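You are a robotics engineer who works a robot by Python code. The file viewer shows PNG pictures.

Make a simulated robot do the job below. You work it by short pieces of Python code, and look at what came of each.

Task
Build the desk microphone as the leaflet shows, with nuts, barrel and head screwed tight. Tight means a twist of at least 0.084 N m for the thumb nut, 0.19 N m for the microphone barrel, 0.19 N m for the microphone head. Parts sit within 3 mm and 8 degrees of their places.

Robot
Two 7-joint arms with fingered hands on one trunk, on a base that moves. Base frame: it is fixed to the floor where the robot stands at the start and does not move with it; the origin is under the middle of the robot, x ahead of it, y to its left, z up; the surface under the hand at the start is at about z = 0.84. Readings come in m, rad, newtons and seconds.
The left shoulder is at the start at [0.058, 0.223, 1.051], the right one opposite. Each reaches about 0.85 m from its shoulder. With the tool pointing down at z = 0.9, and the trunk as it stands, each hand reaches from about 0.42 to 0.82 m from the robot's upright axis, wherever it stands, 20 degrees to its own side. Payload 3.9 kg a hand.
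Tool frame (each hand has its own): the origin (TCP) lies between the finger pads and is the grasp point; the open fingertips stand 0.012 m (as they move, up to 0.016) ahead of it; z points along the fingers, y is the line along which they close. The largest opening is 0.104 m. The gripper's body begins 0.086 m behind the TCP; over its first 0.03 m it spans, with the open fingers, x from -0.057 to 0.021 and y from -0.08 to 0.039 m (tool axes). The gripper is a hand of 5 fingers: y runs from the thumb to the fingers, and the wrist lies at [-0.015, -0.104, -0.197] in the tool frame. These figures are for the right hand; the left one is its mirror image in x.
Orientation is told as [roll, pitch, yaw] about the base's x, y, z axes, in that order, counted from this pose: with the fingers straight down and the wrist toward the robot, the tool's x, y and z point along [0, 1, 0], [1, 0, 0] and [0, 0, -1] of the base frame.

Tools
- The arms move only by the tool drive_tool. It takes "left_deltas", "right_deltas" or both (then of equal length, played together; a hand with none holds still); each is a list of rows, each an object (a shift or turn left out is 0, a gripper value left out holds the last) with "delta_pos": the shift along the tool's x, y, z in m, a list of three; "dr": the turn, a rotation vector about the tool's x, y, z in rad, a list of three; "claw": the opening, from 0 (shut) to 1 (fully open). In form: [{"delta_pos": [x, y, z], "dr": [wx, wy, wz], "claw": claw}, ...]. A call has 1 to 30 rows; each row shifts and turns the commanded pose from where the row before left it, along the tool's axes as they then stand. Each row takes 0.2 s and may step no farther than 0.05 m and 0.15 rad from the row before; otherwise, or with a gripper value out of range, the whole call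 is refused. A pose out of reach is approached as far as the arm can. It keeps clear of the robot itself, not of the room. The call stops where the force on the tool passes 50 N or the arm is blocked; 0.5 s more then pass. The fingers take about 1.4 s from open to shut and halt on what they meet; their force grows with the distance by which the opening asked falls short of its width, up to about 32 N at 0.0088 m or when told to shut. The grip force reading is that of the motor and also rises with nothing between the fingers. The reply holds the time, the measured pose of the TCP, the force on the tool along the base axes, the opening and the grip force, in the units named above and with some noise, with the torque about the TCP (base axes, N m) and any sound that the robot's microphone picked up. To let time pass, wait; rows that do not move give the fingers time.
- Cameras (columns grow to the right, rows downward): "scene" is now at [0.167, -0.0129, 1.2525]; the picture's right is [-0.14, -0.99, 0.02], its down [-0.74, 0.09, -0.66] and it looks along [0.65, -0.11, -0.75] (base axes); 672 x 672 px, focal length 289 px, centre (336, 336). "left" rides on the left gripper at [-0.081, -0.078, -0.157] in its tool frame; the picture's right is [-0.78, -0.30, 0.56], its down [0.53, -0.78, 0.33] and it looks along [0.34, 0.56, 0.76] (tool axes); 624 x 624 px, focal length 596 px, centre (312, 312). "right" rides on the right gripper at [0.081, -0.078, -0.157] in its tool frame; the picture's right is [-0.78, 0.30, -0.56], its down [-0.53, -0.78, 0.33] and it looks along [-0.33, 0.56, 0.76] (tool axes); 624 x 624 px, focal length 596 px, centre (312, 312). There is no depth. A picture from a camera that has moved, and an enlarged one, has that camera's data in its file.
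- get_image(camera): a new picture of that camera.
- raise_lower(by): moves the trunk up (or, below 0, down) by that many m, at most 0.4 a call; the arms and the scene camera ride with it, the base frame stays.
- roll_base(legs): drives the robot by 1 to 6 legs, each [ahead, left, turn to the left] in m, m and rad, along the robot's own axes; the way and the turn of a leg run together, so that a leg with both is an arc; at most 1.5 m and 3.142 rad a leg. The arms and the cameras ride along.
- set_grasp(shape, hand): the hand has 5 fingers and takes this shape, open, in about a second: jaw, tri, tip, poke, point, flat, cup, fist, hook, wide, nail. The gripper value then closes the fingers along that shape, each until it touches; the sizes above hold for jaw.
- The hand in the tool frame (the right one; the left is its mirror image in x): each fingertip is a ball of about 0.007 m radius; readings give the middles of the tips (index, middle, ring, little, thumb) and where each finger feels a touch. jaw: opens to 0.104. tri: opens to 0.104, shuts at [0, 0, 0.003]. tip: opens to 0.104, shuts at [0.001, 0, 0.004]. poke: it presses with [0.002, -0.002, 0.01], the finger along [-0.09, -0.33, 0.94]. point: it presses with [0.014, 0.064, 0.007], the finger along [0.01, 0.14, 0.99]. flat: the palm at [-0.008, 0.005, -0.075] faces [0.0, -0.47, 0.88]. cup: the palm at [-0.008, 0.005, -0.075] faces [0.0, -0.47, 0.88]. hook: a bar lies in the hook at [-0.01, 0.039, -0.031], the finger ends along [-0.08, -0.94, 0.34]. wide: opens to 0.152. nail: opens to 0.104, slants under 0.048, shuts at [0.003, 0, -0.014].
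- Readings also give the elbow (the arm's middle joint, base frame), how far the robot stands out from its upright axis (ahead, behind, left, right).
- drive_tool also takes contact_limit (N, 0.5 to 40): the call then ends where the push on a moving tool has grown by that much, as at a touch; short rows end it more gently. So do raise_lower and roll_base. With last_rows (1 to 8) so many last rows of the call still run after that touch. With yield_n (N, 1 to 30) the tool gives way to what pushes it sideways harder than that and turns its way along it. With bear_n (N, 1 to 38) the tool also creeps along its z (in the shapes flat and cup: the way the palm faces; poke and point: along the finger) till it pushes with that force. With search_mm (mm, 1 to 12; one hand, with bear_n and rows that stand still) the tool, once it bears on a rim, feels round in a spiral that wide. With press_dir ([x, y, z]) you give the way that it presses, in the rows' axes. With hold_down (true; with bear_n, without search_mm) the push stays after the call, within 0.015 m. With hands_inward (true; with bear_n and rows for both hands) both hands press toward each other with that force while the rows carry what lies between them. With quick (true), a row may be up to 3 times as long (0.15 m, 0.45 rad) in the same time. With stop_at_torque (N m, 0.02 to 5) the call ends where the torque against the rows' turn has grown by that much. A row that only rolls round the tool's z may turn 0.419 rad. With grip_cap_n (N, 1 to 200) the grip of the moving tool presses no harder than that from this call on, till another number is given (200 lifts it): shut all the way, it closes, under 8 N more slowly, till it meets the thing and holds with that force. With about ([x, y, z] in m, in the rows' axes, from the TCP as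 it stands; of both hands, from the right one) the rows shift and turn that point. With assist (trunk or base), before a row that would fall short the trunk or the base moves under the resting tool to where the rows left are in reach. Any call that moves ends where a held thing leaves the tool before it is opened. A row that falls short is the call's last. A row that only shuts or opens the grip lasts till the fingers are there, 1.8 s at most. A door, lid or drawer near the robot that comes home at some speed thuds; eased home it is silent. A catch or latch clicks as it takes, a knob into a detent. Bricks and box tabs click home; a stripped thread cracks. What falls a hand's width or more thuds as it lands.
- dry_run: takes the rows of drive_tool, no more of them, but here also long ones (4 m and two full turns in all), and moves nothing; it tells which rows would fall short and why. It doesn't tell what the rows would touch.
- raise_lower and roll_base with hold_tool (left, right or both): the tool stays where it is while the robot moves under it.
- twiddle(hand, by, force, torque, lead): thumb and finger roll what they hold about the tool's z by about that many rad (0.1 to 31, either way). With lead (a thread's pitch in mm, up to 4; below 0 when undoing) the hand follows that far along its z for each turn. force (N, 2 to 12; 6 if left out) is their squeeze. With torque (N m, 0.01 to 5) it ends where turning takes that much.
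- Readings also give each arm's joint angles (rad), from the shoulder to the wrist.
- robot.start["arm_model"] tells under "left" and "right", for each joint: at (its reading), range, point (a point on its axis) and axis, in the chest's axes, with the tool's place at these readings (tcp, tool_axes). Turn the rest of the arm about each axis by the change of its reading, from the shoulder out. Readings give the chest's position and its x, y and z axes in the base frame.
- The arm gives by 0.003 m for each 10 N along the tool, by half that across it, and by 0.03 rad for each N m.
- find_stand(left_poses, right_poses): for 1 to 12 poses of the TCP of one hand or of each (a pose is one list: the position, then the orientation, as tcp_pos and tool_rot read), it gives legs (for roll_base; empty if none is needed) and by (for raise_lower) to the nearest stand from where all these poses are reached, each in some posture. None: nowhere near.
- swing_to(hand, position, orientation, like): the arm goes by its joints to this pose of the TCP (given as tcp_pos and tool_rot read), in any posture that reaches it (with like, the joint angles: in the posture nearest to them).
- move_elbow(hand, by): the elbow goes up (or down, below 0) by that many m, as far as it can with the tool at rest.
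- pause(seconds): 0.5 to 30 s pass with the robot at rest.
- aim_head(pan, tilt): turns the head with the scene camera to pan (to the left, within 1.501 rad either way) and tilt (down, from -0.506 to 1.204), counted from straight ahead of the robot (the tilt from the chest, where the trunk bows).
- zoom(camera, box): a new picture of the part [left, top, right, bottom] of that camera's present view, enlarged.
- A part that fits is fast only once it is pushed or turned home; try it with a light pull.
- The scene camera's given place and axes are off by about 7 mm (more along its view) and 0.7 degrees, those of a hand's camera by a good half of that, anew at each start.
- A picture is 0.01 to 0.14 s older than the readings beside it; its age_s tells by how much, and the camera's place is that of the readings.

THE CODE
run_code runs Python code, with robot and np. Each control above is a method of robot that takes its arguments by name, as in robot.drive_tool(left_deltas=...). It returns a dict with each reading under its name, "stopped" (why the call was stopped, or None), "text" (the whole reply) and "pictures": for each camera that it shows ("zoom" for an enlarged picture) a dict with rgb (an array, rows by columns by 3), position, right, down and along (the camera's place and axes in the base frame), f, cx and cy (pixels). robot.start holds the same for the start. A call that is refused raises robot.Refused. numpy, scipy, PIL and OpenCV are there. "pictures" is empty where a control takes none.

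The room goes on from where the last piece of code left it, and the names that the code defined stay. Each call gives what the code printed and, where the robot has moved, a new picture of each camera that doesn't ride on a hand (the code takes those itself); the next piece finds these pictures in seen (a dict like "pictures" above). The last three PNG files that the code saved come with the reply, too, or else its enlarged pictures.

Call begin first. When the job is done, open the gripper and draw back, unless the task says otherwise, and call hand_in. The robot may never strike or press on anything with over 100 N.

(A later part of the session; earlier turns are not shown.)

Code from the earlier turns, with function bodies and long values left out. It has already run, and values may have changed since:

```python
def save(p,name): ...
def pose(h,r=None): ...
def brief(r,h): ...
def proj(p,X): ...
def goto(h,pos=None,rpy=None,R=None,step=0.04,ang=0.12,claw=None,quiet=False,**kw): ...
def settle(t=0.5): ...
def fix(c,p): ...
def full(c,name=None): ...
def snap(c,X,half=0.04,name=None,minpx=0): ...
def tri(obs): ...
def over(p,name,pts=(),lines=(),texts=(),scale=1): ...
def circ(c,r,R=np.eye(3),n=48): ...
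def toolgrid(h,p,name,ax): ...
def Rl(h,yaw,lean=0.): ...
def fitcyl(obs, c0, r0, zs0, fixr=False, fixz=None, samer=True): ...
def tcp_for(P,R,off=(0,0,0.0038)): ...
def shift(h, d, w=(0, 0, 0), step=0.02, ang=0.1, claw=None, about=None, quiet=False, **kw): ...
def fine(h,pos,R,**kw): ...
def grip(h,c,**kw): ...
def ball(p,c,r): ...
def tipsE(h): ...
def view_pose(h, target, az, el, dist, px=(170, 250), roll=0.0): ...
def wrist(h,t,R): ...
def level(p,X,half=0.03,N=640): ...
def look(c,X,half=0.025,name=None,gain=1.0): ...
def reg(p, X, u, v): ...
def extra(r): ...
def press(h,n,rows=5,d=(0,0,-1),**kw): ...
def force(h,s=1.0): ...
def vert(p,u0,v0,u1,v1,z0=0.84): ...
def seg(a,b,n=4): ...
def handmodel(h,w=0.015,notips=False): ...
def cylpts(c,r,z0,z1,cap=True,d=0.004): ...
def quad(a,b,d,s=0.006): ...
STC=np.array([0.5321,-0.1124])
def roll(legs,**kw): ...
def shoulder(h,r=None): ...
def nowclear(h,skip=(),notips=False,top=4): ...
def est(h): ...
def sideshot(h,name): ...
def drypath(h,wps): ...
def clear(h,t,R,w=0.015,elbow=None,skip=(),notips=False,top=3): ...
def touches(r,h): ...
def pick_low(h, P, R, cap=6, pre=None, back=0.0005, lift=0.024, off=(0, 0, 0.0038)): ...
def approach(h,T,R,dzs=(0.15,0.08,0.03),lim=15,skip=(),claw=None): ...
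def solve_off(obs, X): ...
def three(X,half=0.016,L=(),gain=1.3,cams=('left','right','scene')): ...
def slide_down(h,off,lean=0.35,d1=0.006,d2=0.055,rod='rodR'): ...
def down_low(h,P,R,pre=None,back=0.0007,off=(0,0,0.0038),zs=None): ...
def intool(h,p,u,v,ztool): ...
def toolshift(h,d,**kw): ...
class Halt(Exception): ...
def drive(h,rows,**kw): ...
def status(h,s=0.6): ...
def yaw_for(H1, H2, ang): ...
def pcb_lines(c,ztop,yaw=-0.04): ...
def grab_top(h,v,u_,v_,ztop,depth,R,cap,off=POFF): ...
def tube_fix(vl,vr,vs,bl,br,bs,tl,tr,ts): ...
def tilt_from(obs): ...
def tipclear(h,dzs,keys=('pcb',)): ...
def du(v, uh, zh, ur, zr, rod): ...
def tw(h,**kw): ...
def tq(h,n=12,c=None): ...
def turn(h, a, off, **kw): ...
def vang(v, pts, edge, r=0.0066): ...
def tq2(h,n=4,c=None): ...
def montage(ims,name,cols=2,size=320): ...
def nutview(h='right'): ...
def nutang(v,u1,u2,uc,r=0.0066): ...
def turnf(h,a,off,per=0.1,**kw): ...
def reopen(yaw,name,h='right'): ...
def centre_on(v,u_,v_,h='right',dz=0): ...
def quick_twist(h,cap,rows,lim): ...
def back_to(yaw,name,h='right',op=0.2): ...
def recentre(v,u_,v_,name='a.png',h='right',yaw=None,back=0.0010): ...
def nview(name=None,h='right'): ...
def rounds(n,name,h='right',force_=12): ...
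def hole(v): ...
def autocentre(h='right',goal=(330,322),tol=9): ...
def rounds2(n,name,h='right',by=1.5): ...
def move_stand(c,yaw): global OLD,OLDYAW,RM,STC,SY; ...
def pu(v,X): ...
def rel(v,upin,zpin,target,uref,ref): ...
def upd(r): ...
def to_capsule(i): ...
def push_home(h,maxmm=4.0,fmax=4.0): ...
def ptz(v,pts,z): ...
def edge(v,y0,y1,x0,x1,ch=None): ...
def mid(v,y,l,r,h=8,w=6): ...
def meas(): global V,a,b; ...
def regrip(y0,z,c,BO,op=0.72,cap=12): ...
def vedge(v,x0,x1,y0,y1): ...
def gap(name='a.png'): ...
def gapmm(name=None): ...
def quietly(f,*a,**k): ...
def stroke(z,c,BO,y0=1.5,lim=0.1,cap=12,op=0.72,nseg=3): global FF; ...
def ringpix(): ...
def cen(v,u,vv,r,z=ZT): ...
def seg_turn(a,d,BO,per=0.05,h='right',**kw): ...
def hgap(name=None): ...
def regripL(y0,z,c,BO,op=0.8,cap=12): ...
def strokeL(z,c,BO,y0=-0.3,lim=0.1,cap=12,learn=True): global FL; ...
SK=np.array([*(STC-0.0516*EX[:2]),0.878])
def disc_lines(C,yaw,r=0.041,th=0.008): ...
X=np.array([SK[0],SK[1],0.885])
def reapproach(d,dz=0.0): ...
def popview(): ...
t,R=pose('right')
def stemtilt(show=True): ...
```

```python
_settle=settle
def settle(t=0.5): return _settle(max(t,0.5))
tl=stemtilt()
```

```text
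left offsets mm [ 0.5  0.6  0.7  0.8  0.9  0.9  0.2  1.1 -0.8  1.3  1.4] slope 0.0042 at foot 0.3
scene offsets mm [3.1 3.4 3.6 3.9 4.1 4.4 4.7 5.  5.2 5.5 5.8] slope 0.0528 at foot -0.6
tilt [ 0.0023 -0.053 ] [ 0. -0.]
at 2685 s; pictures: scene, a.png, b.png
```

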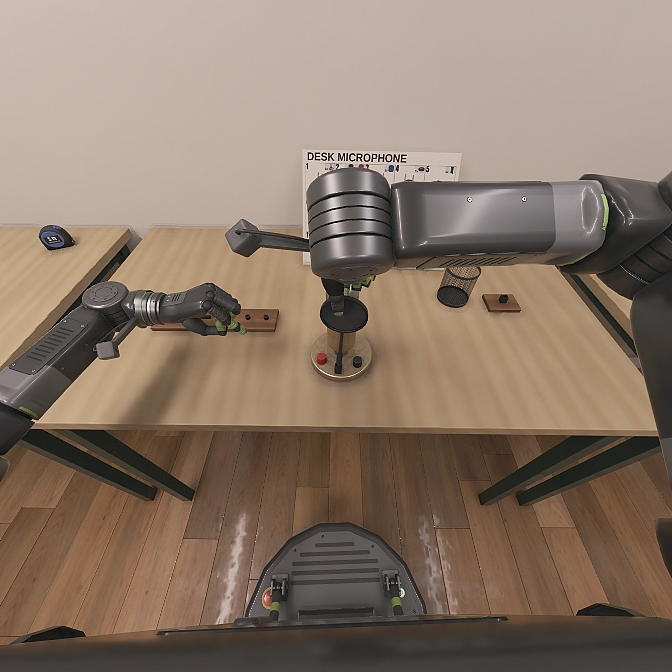

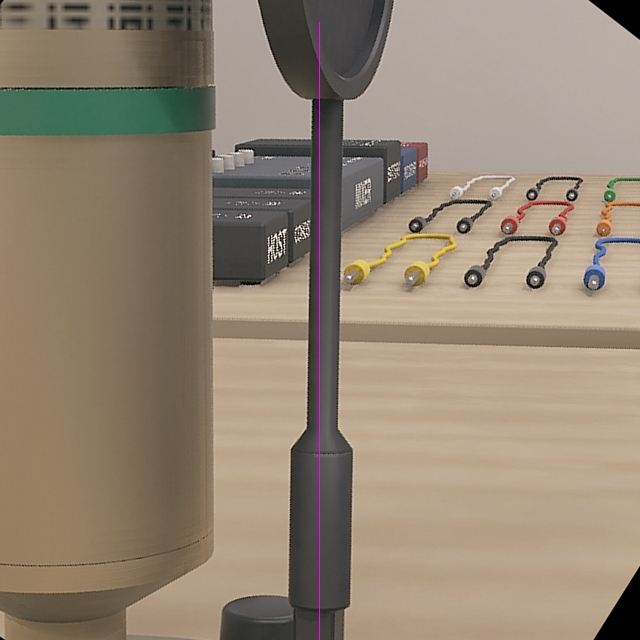

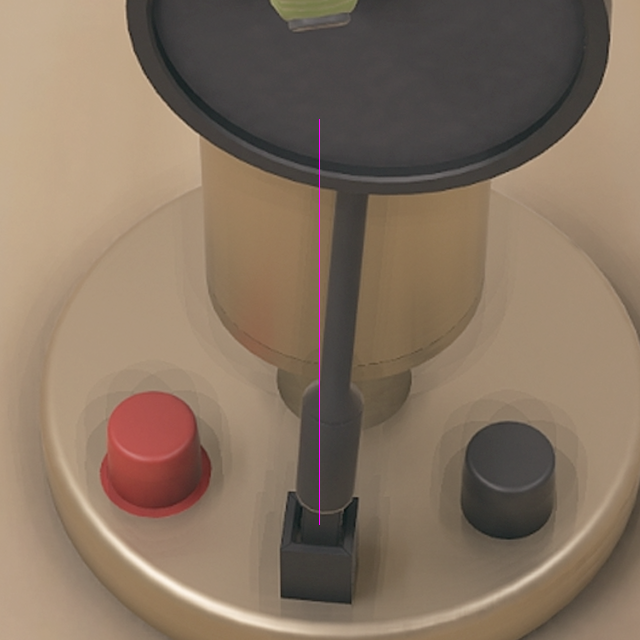

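```python
def barrel_slope(cam,z0,z1):
    C=np.array([*STC,(z0+z1)/2]);v=look(cam,C,0.05,gain=1.3);zs=np.linspace(z0,z1,9);us=[]
    for z in zs:
        P=np.array([[*STC,z]]);u,y=proj(v,P)[0];y=int(y);d=(P[0]-v['position'])@v['along'];hw=0.0295*v['f']/d
        e1=edge(v,y-4,y+5,int(u-hw-14),int(u-hw+14));e2=edge(v,y-4,y+5,int(u+hw-14),int(u+hw+14))
        us.append(((e1+e2)/2-u)*d/v['f'])
    us=np.array(us);s=np.median([(us[j]-us[i])/(zs[j]-zs[i]) for i in range(9) for j in range(i+2,9)])
    print(cam,(us*1000).round(2),round(s,4));return s,v
sl,v1=barrel_slope('left',0.905,0.972);ss,v2=barrel_slope('scene',0.903,0.925);save(v1,'a.png');save(v2,'b.png')
```

```text
left [-0.62 -0.61 -0.59 -0.57 -0.54 -0.51 -0.45 -0.48  0.71] 0.0033
scene [0.71 0.67 0.65 0.69 0.69 0.7  0.73 0.74 0.66] 0.0014
at 2685 s; pictures: a.png, b.png
```

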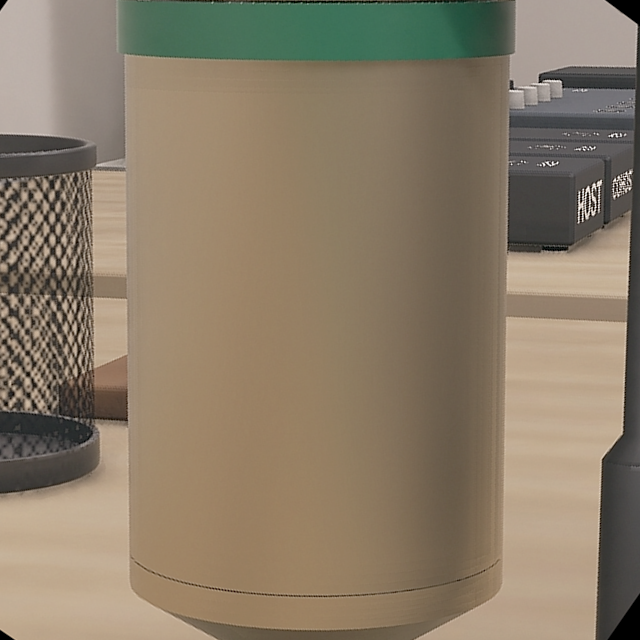

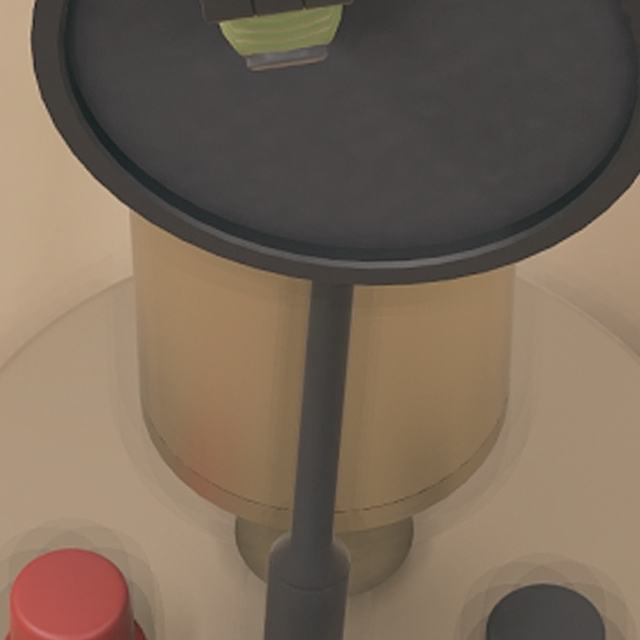

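```python
def stemtilt(show=True):
    settle(0.5)
    C=np.array([SK[0],SK[1],0.945]);obs=[]
    for cam,n,s0 in (('left','a',0.003),('scene','b',0.001)):
        v=look(cam,C,0.06,gain=1.3);im=v['rgb'].astype(float)
        zs=np.arange(0.930,0.9801,0.004);us=[]
        for z in zs:
            u,y=proj(v,np.array([[SK[0],SK[1],z]]))[0];y=int(y)
            row=im[y-3:y+4].mean(0).sum(1);x0=int(u)-65;seg=row[x0:x0+130]
            k=np.convolve(seg,np.ones(26)/26,'same');c=20+int(np.argmin(k[20:-20]))+x0
            e1=edge(v,y-3,y+4,c-22,c-6);e2=edge(v,y-3,y+4,c+6,c+22)
            d=(np.array([SK[0],SK[1],z])-v['position'])@v['along']
            us.append(((e1+e2)/2-u)*d/v['f'])
        us=np.array(us);N=len(zs);s=np.median([(us[j]-us[i])/(zs[j]-zs[i]) for i in range(N) for j in range(i+3,N)])
        print(cam,'offsets mm',(us*1000).round(1),'slope',round(s-s0,4),'at foot',round(np.median(us-s*(zs-0.86))*1000,1))
        obs.append((v,s-s0))
        if show: over(v,n+'.png',lines=[np.array([[SK[0],SK[1],0.878],[SK[0],SK[1],1.0]])])
    return tilt_from(obs)
shift('right',[-0.0015,-0.008,0],step=0.002,contact_limit=2)
grip('right',0.0,grip_cap_n=3.5);status('right')
tl=stemtilt();w=np.cross([tl[0],tl[1],1],[0,0,1])
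shift('right',[0,0,0],w=w,about=[SK[0],SK[1],0.86],step=0.001,ang=0.005);status('right')
tl=stemtilt()
c=look('left',np.array([SK[0]+0.01,SK[1],0.98]),0.12,gain=1.3);over(c,'c.png',lines=disc_lines(np.array([SK[0],SK[1],1.025]),SY,0.04))
```

```text
right t 2686.8 stop None pos [0.4755, -0.1215, 1.054] rot [0.004, -0.074, -0.107] F [0.8, 0.0, -0.6] T [-0.02, 0.0, 0.0] w 0.0185 gf 0.0
right t 2688.2 stop None pos [0.4756, -0.1215, 1.054] rot [0.004, -0.074, -0.107] F [0.1, 0.4, -0.4] T [-0.02, 0.01, -0.03] w 0.0002 gf 3.5
['right_fingertips: [[0.0087, 0.0044, 0.0039], [-0.0094, 0.0054, 0.004], [-0.0251, -0.0066, -0.0578], [-0.0364, -0.008, -0.0639], [-0.0002, -0.0101, 0.0026]]', 'right_touch: [[0.0085, -0.001, 0.0018], [-0.009, -0.0019, 0.0033], -, -, [0.0, -0.0029, 0.0032]]']
['right_touch: [[0.0092, -0.0016, 0.0044], [-0.009, -0.002, 0.0036], -, -, [-0.0002, -0.003, 0.0029]]']
  tips [0.0091, 0.0046, 0.004] [-0.0087, 0.0044, 0.0033] [-0.0002, -0.0101, 0.0026] w 0.0 gf 4.0 F [-0.05, 0.06, 0.44] z 1.0542
left offsets mm [1.  1.1 1.2 1.3 1.4 1.5 1.5 1.6 1.5 1.9 2.  2.  2.1] slope 0.0204 at foot -0.7
scene offsets mm [3.1 3.4 3.6 3.8 4.  4.2 4.4 4.6 4.9 5.1 5.3 5.5 5.7] slope 0.052 at foot -0.6
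tilt [-0.0142 -0.0514] [-0.  0.]
right t 2692.3 stop None pos [0.4786, -0.1128, 1.053] rot [-0.049, -0.071, -0.104] F [-0.2, -0.1, 0.5] T [0.02, 0.03, -0.01] w 0.0 gf 2.9
['right_touch: [[0.0089, -0.0015, 0.0038], [-0.0089, -0.0021, 0.0031], -, -, [0.0005, -0.0032, 0.003]]']
  tips [0.0078, 0.0035, 0.0039] [-0.0087, 0.0044, 0.0033] [-0.0002, -0.0101, 0.0026] w 0.0 gf 3.6 F [-0.3, -0.33, -0.11] z 1.0529
left offsets mm [-0.3 -0.4 -0.4 -0.4 -0.4 -0.4 -0.4 -4.3 -0.3 -0.4 -0.4 -0.4 -0.4] slope -0.0047 at foot -0.2
scene offsets mm [0.1 0.1 0.1 0.1 0.2 0.2 0.2 0.2 0.2 0.2 0.2 0.2 0.3] slope 0.0031 at foot -0.2
tilt [ 0.0051 -0.0033] [-0. -0.]
at 2693 s; pictures: scene, a.png, b.png, c.png
```

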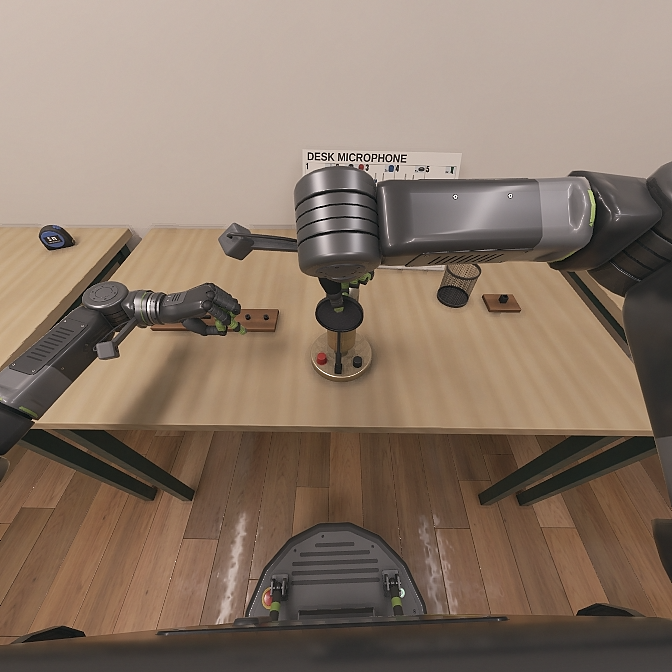

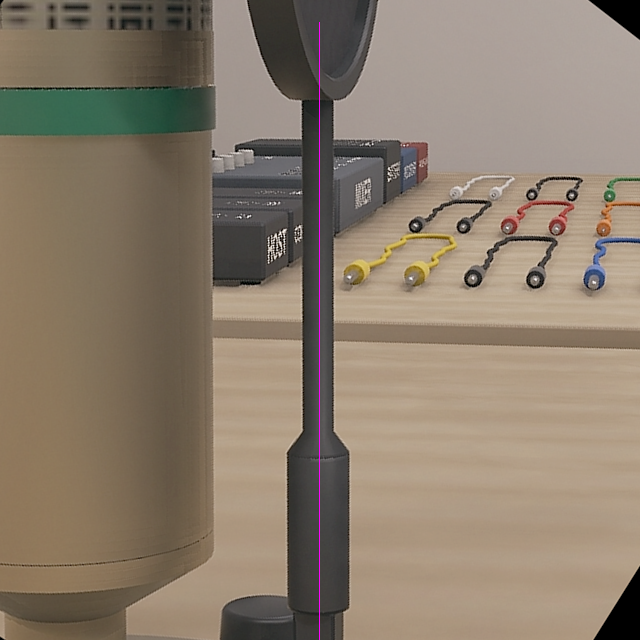

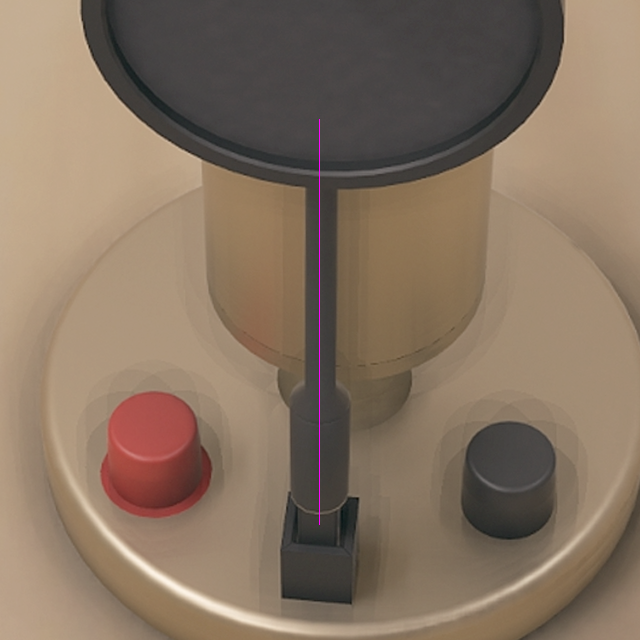

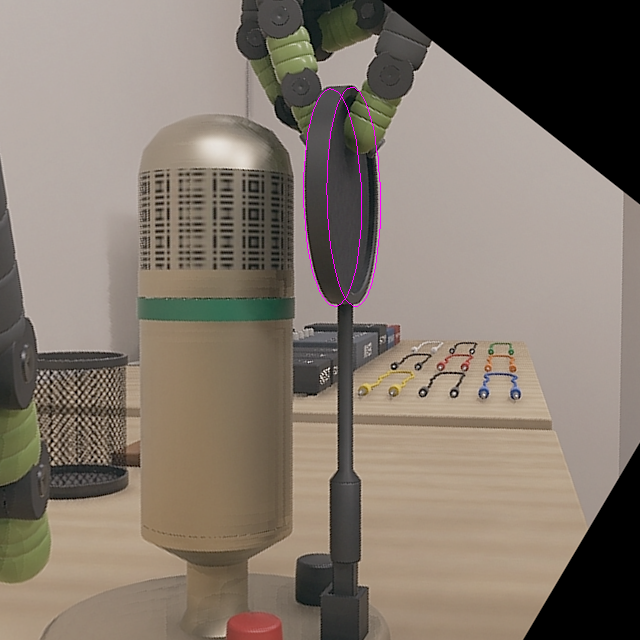

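```python
r=drive('right',[{'delta_pos':[0,0,0]}]*5);brief(r,'right')
grip('right',0.0,grip_cap_n=2);settle(1.0)
grip('right',0.0,grip_cap_n=1);settle(1.5);status('right',1.5)
tl=stemtilt()
c=look('left',X,0.03,name='c.png',gain=1.6)
```

```text
right t 2694.5 stop None pos [0.4785, -0.1128, 1.0529] rot [-0.049, -0.071, -0.104] F [0.3, -0.7, -0.5] T [-0.01, 0.02, 0.0] w 0.0 gf 4.0
right t 2695.2 stop None pos [0.4785, -0.1128, 1.053] rot [-0.049, -0.071, -0.104] F [-0.6, 0.1, -0.1] T [-0.01, 0.01, 0.0] w 0.0 gf 2.2
['right_fingertips: [[0.0095, 0.0035, 0.0049], [-0.0091, 0.0049, 0.0051], [-0.0254, -0.0057, -0.0606], [-0.0361, -0.0066, -0.0654], [-0.0002, -0.0101, 0.0026]]', 'right_touch: [[0.0084, -0.0013, 0.0016], [-0.0083, -0.0012, 0.0029], -, -, [-0.0002, -0.0042, 0.0031]]']
right t 2696.7 stop None pos [0.4785, -0.1128, 1.0531] rot [-0.049, -0.071, -0.104] F [0.4, -0.2, 0.3] T [0.0, 0.0, -0.01] w 0.0 gf 1.3
['right_fingertips: [[0.0088, 0.004, 0.0041], [-0.0091, 0.0049, 0.0051], [-0.0249, -0.0074, -0.058], [-0.0362, -0.0086, -0.0649], [-0.0002, -0.0101, 0.0026]]', 'right_touch: [[0.0094, -0.0017, 0.0042], [-0.0088, -0.0015, 0.0046], -, -, [-0.0003, -0.0024, 0.0044]]']
['right_touch: [[0.0078, -0.0025, 0.0043], [-0.0084, -0.0014, 0.0044], -, -, [0.0007, -0.0039, 0.0046]]']
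  tips [0.0088, 0.004, 0.0041] [-0.0091, 0.0049, 0.0051] [0.0001, -0.0112, 0.0027] w 0.0 gf 0.7 F [-0.1, 0.13, 0.63] z 1.0532
left offsets mm [-0.3 -0.3 -0.3 -0.3 -0.3 -0.3 -0.3 -3.9 -0.2 -0.3 -0.3 -0.3 -0.3] slope -0.0033 at foot -0.3
scene offsets mm [0.1 0.1 0.1 0.1 0.1 0.1 0.1 0.1 0.1 0.2 0.2 0.2 0.2] slope 0.0018 at foot -0.1
tilt [ 0.0035 -0.0019] [ 0. -0.]
at 2700 s; pictures: scene, a.png, b.png, c.png
```

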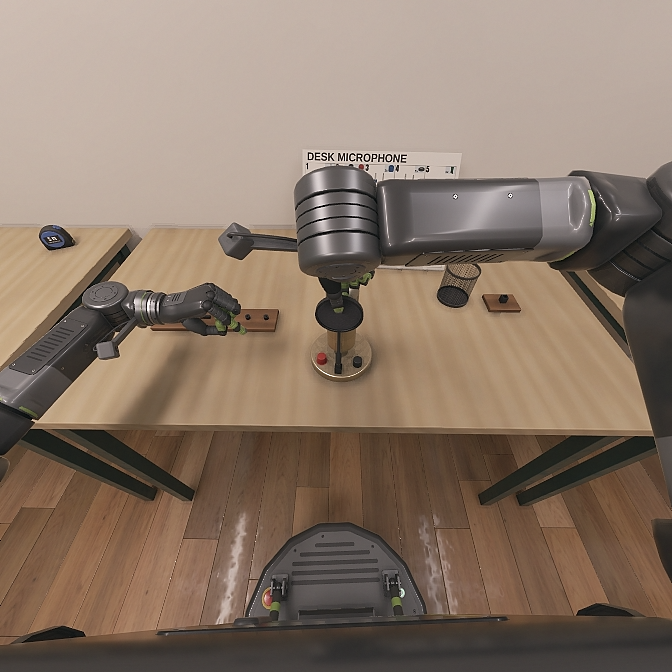

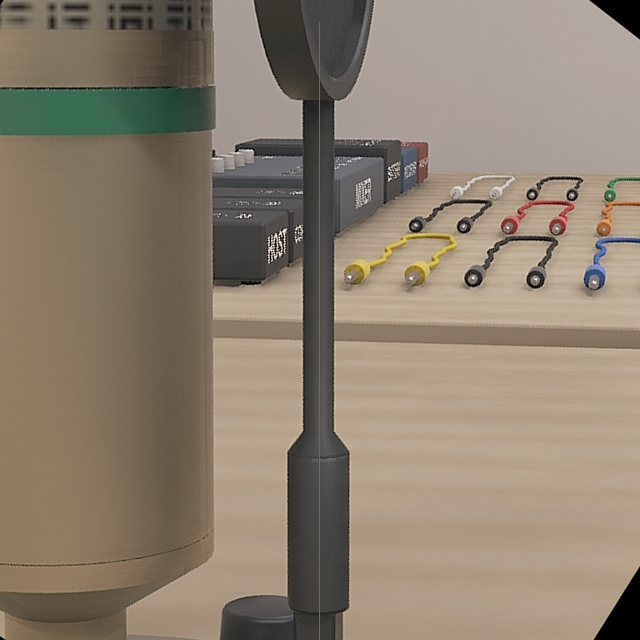

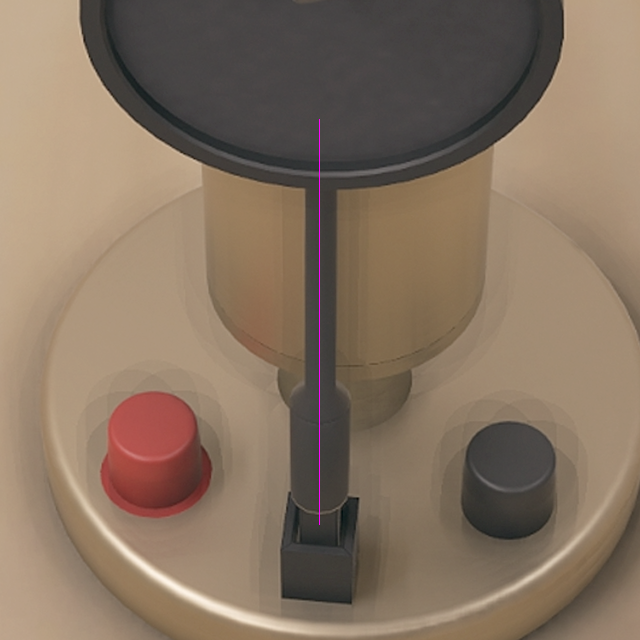

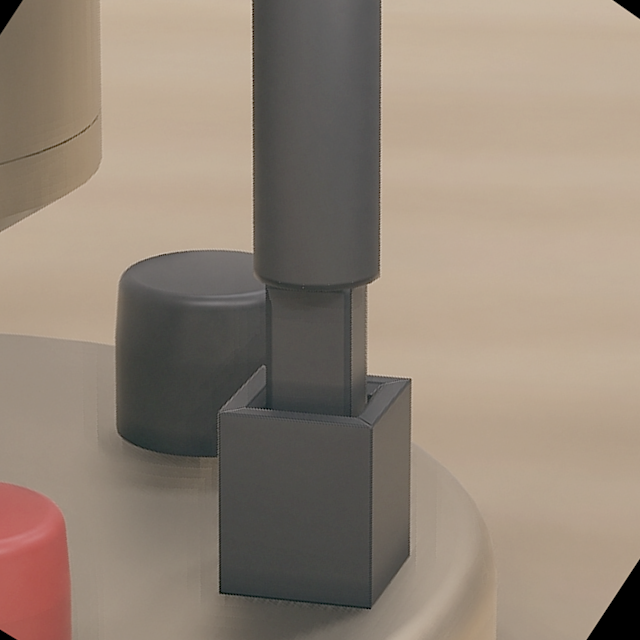

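```python
shift('right',[0,0,0],w=[0,0,-0.08],about=[SK[0],SK[1],0.86],step=0.001,ang=0.008);settle(1.0)
r=drive('right',[{'delta_pos':[0,0,0]}]*3);status('right',1.0)
tl=stemtilt(False)
a=look('left',X,0.03,name='a.png',gain=1.6)
c=look('left',np.array([SK[0]+0.01,SK[1],0.98]),0.12,gain=1.3);over(c,'c.png',lines=disc_lines(np.array([SK[0],SK[1],1.025]),SY,0.04))
```

```text
right t 2702.6 stop None pos [0.4791, -0.1127, 1.0532] rot [-0.047, -0.062, -0.176] F [0.2, -0.1, 0.4] T [-0.01, 0.02, -0.02] w 0.0 gf 0.7
['right_touch: [[0.0081, -0.0024, 0.0032], [-0.0087, -0.0028, 0.0031], -, -, [0.0004, -0.003, 0.0047]]']
  tips [0.0088, 0.004, 0.0041] [-0.0084, 0.0042, 0.0044] [0.0001, -0.0112, 0.0027] w 0.0 gf 1.6 F [-0.15, -0.1, 0.17] z 1.0529
left offsets mm [-0.5 -0.5 -0.5 -0.5 -0.5 -0.4 -0.4 -4.3 -0.3 -0.4 -0.4 -0.4 -0.4] slope 0.0009 at foot -0.8
scene offsets mm [-0.2 -0.2 -0.2 -0.2 -0.2 -0.2 -0.2 -0.2 -0.2 -0.2 -0.2 -0.2 -0.2] slope 0.0005 at foot -0.3
tilt [-0.0008 -0.0005] [ 0. -0.]
at 2706 s; pictures: scene, a.png, c.png
```

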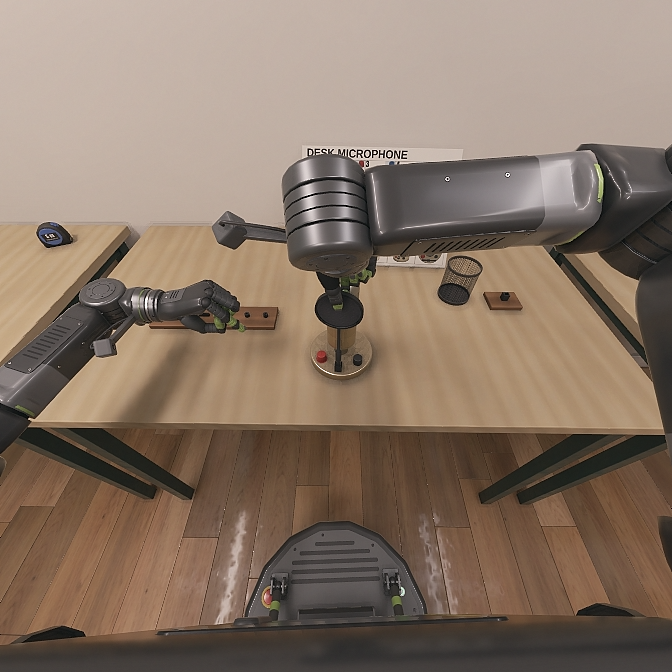

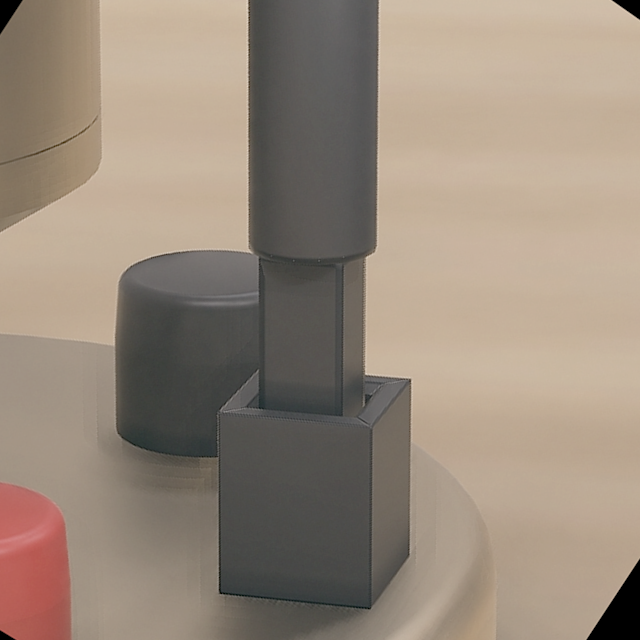

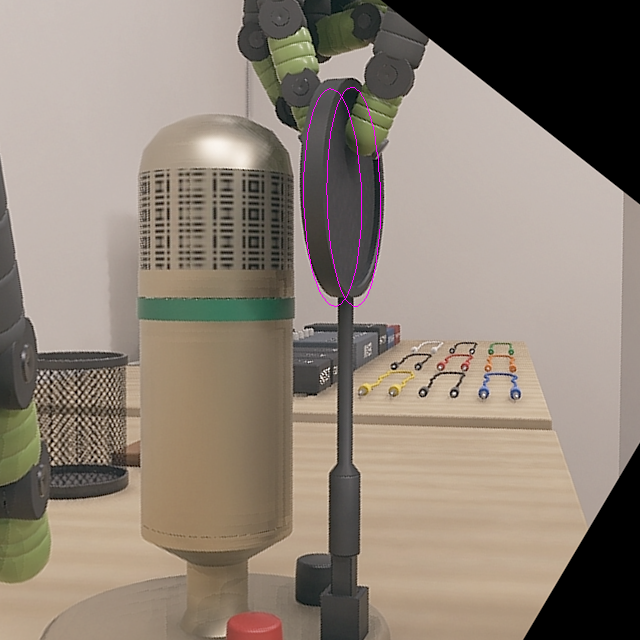

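```python
shift('right',[0,0,-0.0032],step=0.0005);settle(1.0)
r=drive('right',[{'delta_pos':[0,0,0]}]*3);status('right',1.0)
tl=stemtilt(False)
a=look('left',X,0.03,name='a.png',gain=1.6)
c=look('left',np.array([SK[0]+0.01,SK[1],0.98]),0.12,gain=1.3);over(c,'c.png',lines=disc_lines(np.array([SK[0],SK[1],1.025]),SY,0.04))
```

```text
right t 2707.5 stop None pos [0.478, -0.1124, 1.0501] rot [-0.044, -0.064, -0.177] F [0.1, -0.3, 1.0] T [0.01, 0.01, -0.03] w 0.0 gf 0.7
['right_touch: [[0.0074, -0.0019, 0.0038], [-0.0084, -0.0018, 0.0044], -, -, [0.0002, -0.0034, 0.0039]]']
  tips [0.0088, 0.004, 0.0041] [-0.0084, 0.0042, 0.0044] [0.0001, -0.0112, 0.0027] w 0.0 gf 0.6 F [0.07, -0.14, 1.05] z 1.0503
left offsets mm [-0.6 -0.6 -0.5 -0.5 -0.5 -0.5 -0.5 -4.2 -0.4 -0.5 -0.5 -0.5 -0.5] slope -0.0006 at foot -0.7
scene offsets mm [-0.  -0.  -0.  -0.   0.  -0.   0.   0.   0.1  0.1  0.1  0.1  0.1] slope 0.002 at foot -0.2
tilt [ 0.0008 -0.002 ] [-0.  0.]
at 2711 s; pictures: scene, a.png, c.png
```

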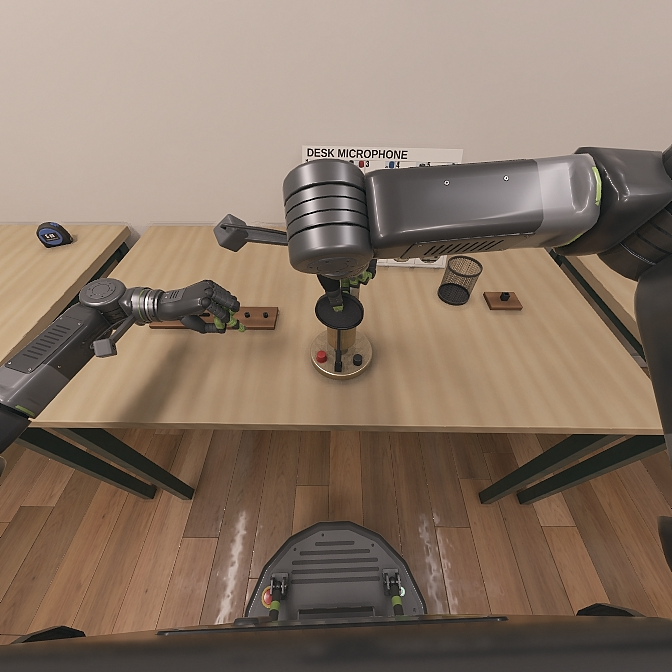

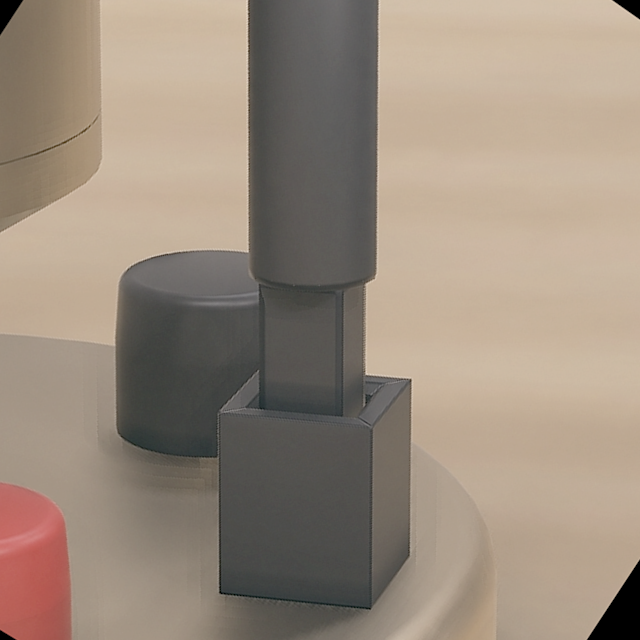

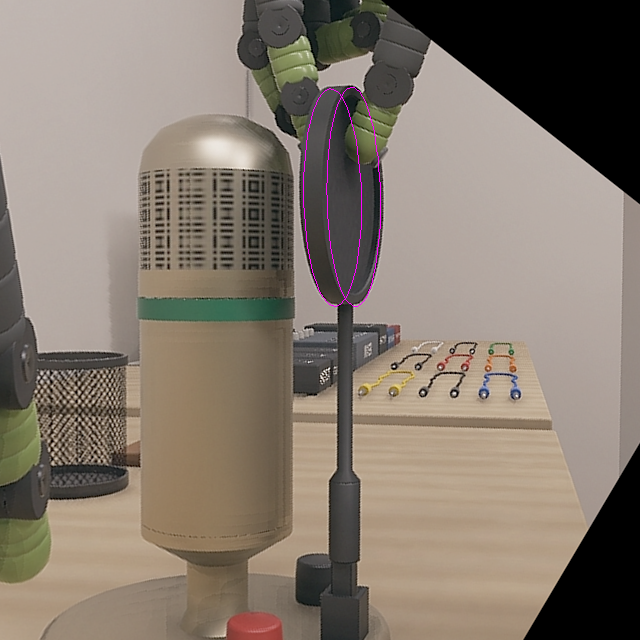

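```python
t,R=pose('right');print([clear('right',t,R,w=w_,top=1) for w_ in (0.01,0.014,0.018)])
grip('right',0.1);settle(2.0);status('right')
tl=stemtilt(False)
a=look('left',X,0.03,name='a.png',gain=1.6)
b=look('left',np.array([SK[0]+0.01,SK[1],1.045]),0.04,name='b.png',gain=1.5)
c=look('right',np.array([SK[0],SK[1],1.04]),0.04,name='c.png',gain=1.7)
```

```text
[[(-2, 'mhead')], [(-3, 'mhead')], [(-5, 'mhead')]]
right t 2712.1 stop None pos [0.477, -0.113, 1.0496] rot [-0.047, -0.064, -0.175] F [-3.7, 0.1, 2.3] T [0.01, -0.06, -0.03] w 0.0114 gf 0.1
['right_fingertips: [[0.0094, 0.0134, 0.0038], [-0.0095, 0.0105, 0.0033], [-0.025, -0.0065, -0.0551], [-0.0359, -0.0079, -0.0616], [-0.0002, -0.0136, 0.0029]]', 'right_touch: [-, [-0.0075, 0.0293, -0.0001], -, -, -]']
['right_touch: [-, [-0.0057, 0.0299, 0.001], -, -, -]']
  tips [0.0094, 0.0134, 0.0038] [-0.0093, 0.0118, 0.0048] [-0.0002, -0.0136, 0.0029] w 0.0117 gf 0.0 F [-3.53, -0.51, 2.27] z 1.0514
left offsets mm [ 0.4  0.4  0.5  0.5  0.6  0.7  0.7 -4.4  0.9  1.  -1.3  1.1  1.1] slope 0.0138 at foot -0.8
scene offsets mm [3.1 3.3 3.6 3.8 4.  4.2 4.4 4.6 4.8 5.  5.2 5.4 5.7] slope 0.0512 at foot -0.5
tilt [-0.0075 -0.0509] [0. 0.]
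at 2715 s; pictures: scene, a.png, b.png, c.png
```

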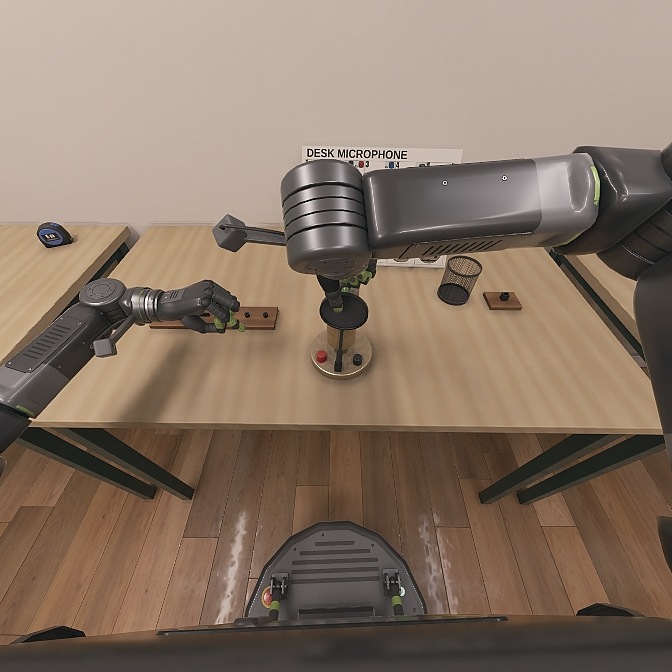

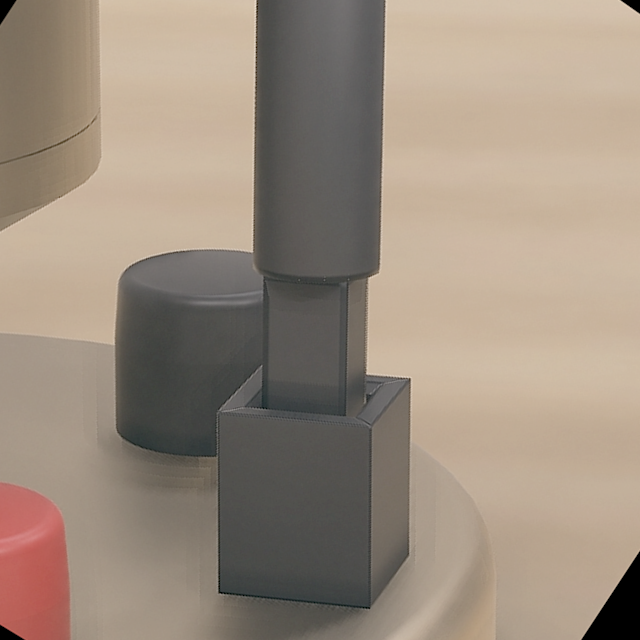

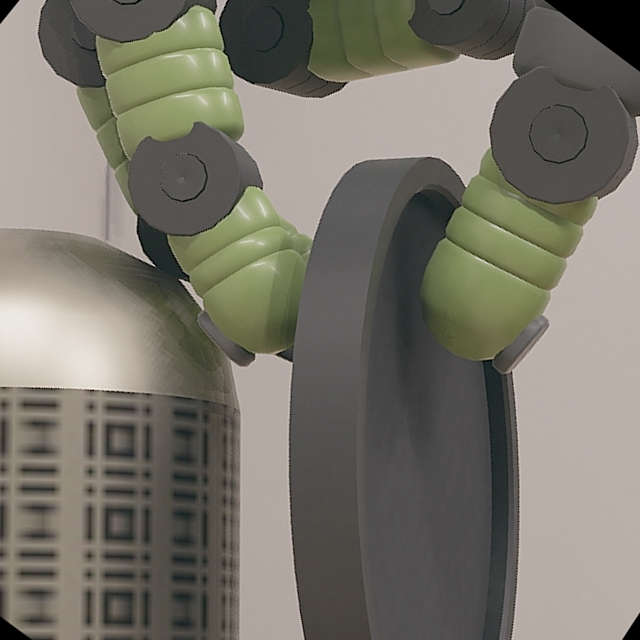

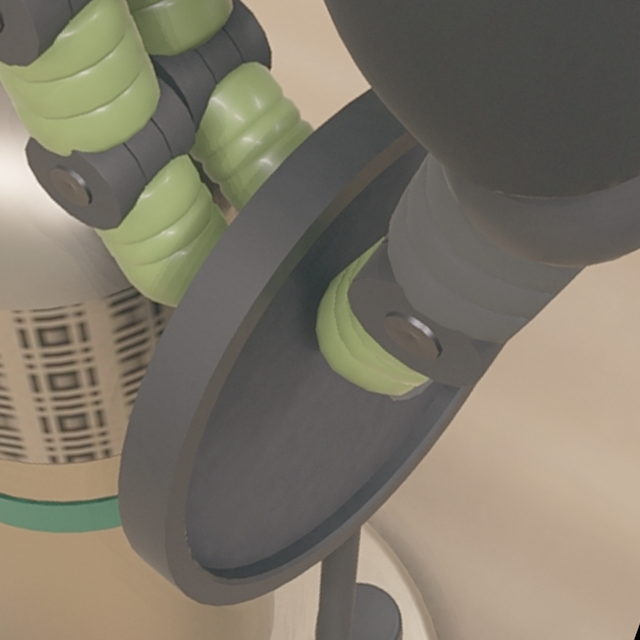

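```python
shift('right',[-0.003,0,0.002],step=0.001);status('right')
shift('right',[0,0,0.003],step=0.001,quiet=True)
grip('right',0.16);status('right')
r=shift('right',[0,0,0.03],step=0.003,contact_limit=2);status('right')
shift('right',[0,0,0.04],step=0.01)
tl=stemtilt()
c=look('right',np.array([SK[0]+0.02,SK[1],1.0]),0.1,name='c.png',gain=1.4)
```

```text
right t 2716.6 stop None pos [0.4758, -0.1136, 1.0516] rot [-0.048, -0.068, -0.18] F [0.0, 0.2, 0.7] T [0.01, 0.0, 0.01] w 0.0117 gf 0.1
[]
  tips [0.0094, 0.0134, 0.0038] [-0.0092, 0.0124, 0.0034] [-0.0001, -0.0139, 0.003] w 0.0117 gf 0.2 F [0.56, 0.08, -0.26] z 1.0514
right t 2718.6 stop None pos [0.4765, -0.1116, 1.0549] rot [-0.051, -0.067, -0.179] F [0.9, -0.9, 0.2] T [0.04, 0.0, -0.04] w 0.0155 gf 0.0
['right_fingertips: [[0.0086, 0.0145, 0.0039], [-0.0094, 0.0152, 0.0034], [-0.025, -0.0065, -0.0551], [-0.0359, -0.0079, -0.0616], [-0.0005, -0.0164, 0.0035]]']
[]
  tips [0.0086, 0.0145, 0.0039] [-0.0094, 0.0152, 0.0034] [-0.0005, -0.0164, 0.0035] w 0.016 gf 0.1 F [-0.13, 0.24, -0.2] z 1.0549
right t 2721.7 stop None pos [0.4755, -0.1134, 1.0835] rot [-0.051, -0.067, -0.179] F [-0.5, 0.6, 0.4] T [-0.02, -0.01, 0.0] w 0.016 gf 0.0
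[]
  tips [0.0092, 0.0154, 0.0041] [-0.0094, 0.0152, 0.0034] [-0.0005, -0.0164, 0.0035] w 0.016 gf 0.1 F [0.0, -0.24, -0.15] z 1.0835
right t 2723.5 stop None pos [0.4735, -0.1126, 1.1251] rot [-0.048, -0.066, -0.181] F [-0.2, 0.0, -0.3] T [-0.02, -0.02, -0.01] w 0.016 gf 0.0
left offsets mm [ 0.4  0.4  0.5  0.6  0.6  0.7  0.8 -4.2  0.9  1.   1.1  1.1  1.2] slope 0.0138 at foot -0.8
scene offsets mm [3.1 3.4 3.6 3.8 4.  4.2 4.4 4.6 4.8 5.  5.2 5.5 5.7] slope 0.0517 at foot -0.6
tilt [-0.0076 -0.0515] [-0. -0.]
at 2724 s; pictures: scene, a.png, b.png, c.png
```

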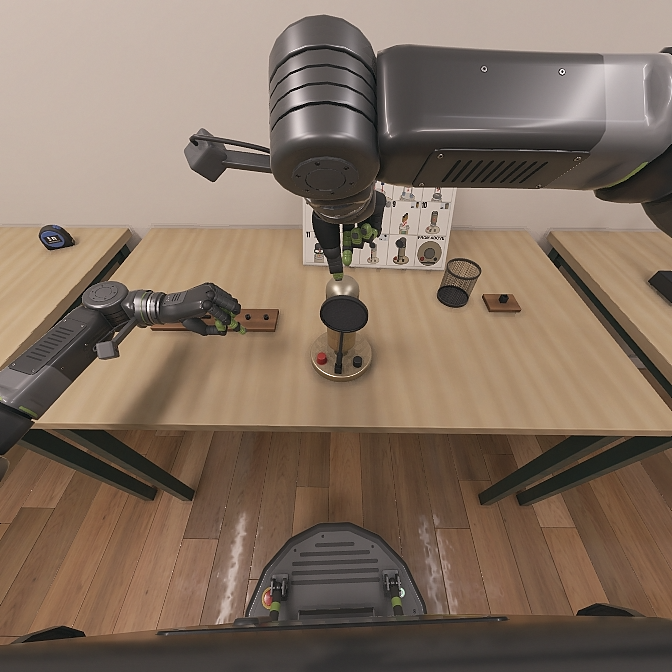

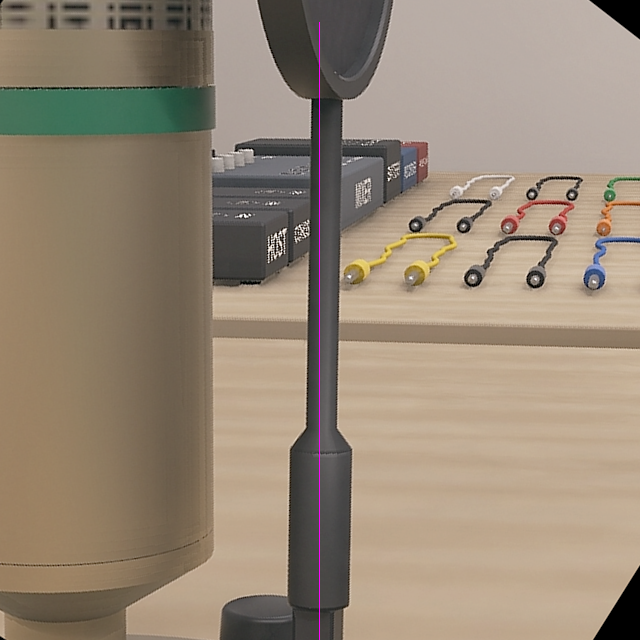

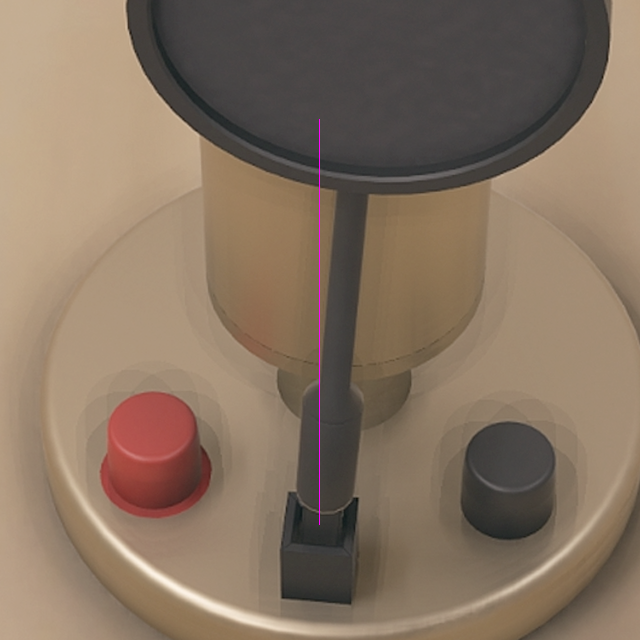

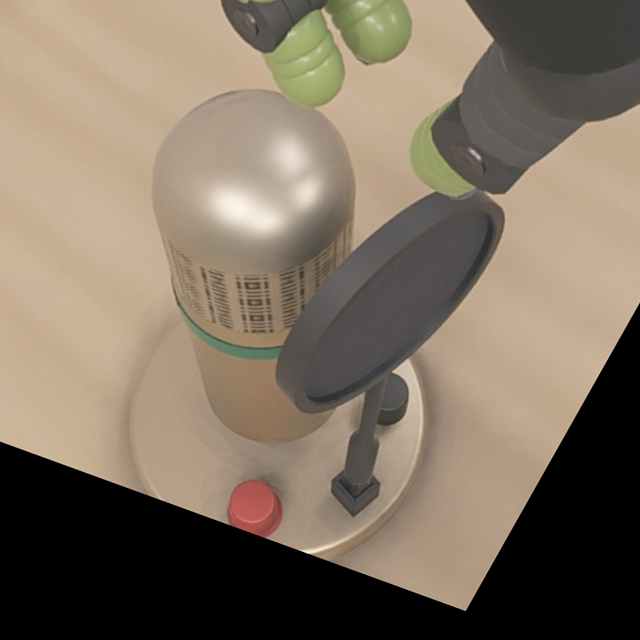

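```python
EX2=np.array([np.cos(SY),np.sin(SY),0]);EY2=np.array([-np.sin(SY),np.cos(SY),0])
DC=np.array([SK[0],SK[1],1.025])
RC=Rl('right',SY+np.pi/2)
TC=DC+[0,0,0.0035]-0.003*RC[:,0]-0.007*EY2
goto('right',TC+[0,0,0.11],R=RC,ang=0.1)
upd(robot.set_grasp(shape='jaw',hand='right'))
drypath('right',[(TC,RC)])
goto('right',TC+[0,0,0.055],R=RC,step=0.01);status('right')
V=three(DC+[0,0,0.03],half=0.08,cams=('left','scene','right'),L=disc_lines(DC,SY,0.04))
```

```text
right t 2727.8 stop None pos [0.4793, -0.122, 1.1372] rot [0.001, -0.006, 1.442] F [0.0, -0.4, -0.8] T [0.0, -0.01, -0.03] w 0.016 gf 0.1
every row is in reach
right t 2730.6 stop None pos [0.475, -0.1211, 1.0841] rot [0.001, 0.001, 1.433] F [-0.2, -0.6, -0.6] T [-0.03, 0.05, 0.0] w 0.0955 gf 0.1
[]
  tips [0.0059, 0.0591, 0.0031] [-0.0108, 0.0588, 0.0034] [0.0007, -0.0597, 0.0017] w 0.0955 gf 0.1 F [0.33, -0.08, 0.07] z 1.0843
at 2733 s; pictures: scene, a.png, b.png, c.png
```

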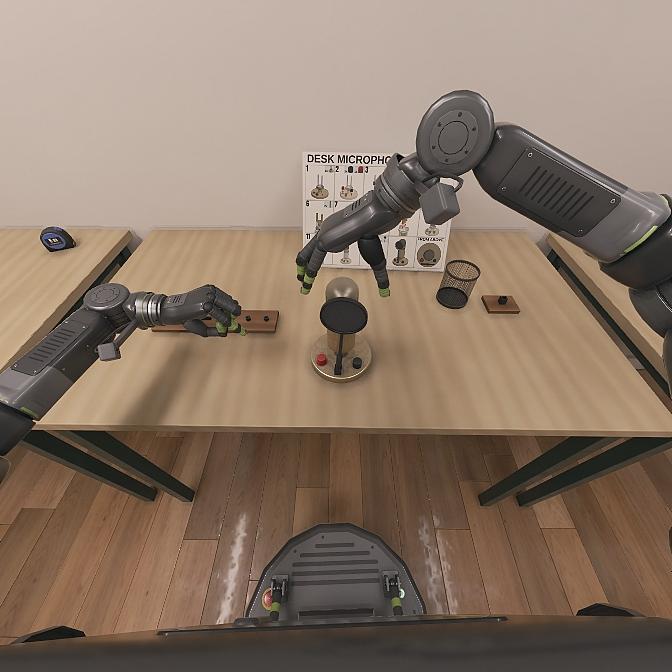

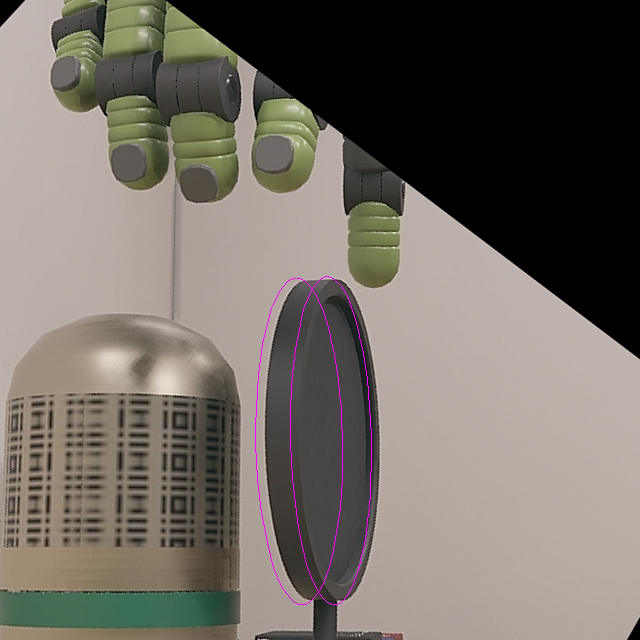

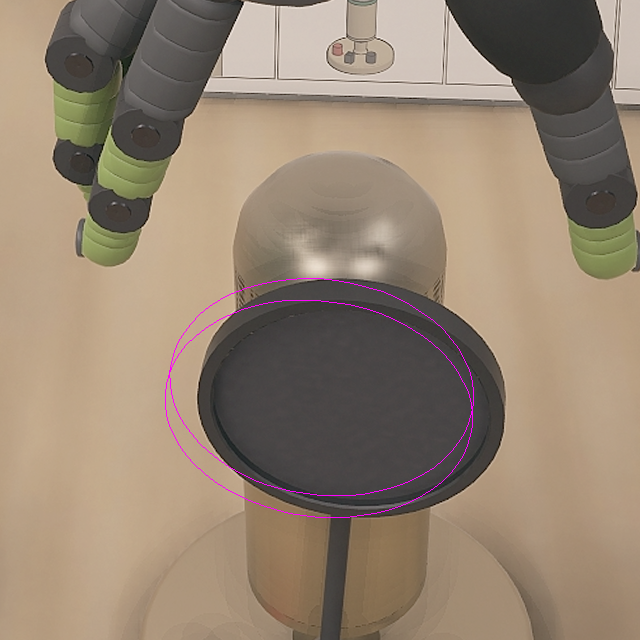

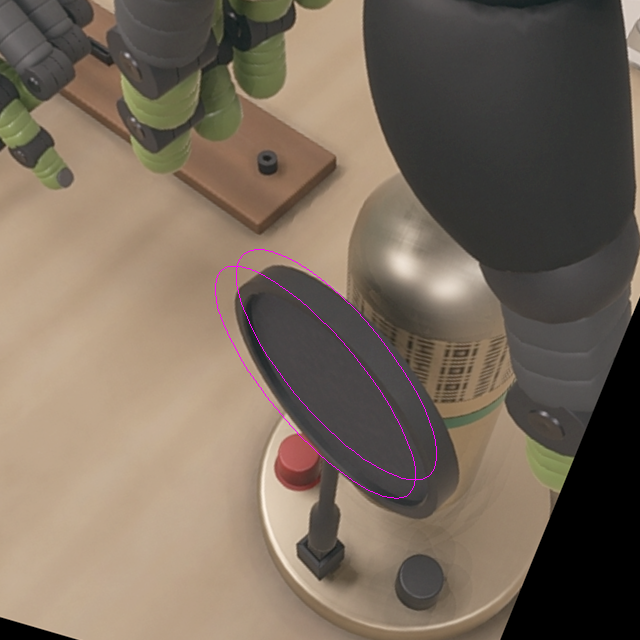

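```python
t,R=est('right');r=shift('right',TC-t,step=0.003,contact_limit=1.5);status('right')
V=three(DC+[0,0,0.01],half=0.07,cams=('left','scene','right'),L=disc_lines(DC,SY,0.04))
```

```text
right t 2739.5 stop None pos [0.4776, -0.1228, 1.0298] rot [0.003, 0.001, 1.433] F [-0.6, 0.1, 0.2] T [0.02, -0.01, 0.0] w 0.0955 gf 0.1
[]
  tips [0.0059, 0.0591, 0.0031] [-0.0108, 0.0588, 0.0034] [0.0007, -0.0597, 0.0017] w 0.0955 gf 0.1 F [-0.18, -0.05, 0.08] z 1.03
at 2742 s; pictures: scene, a.png, b.png, c.png
```

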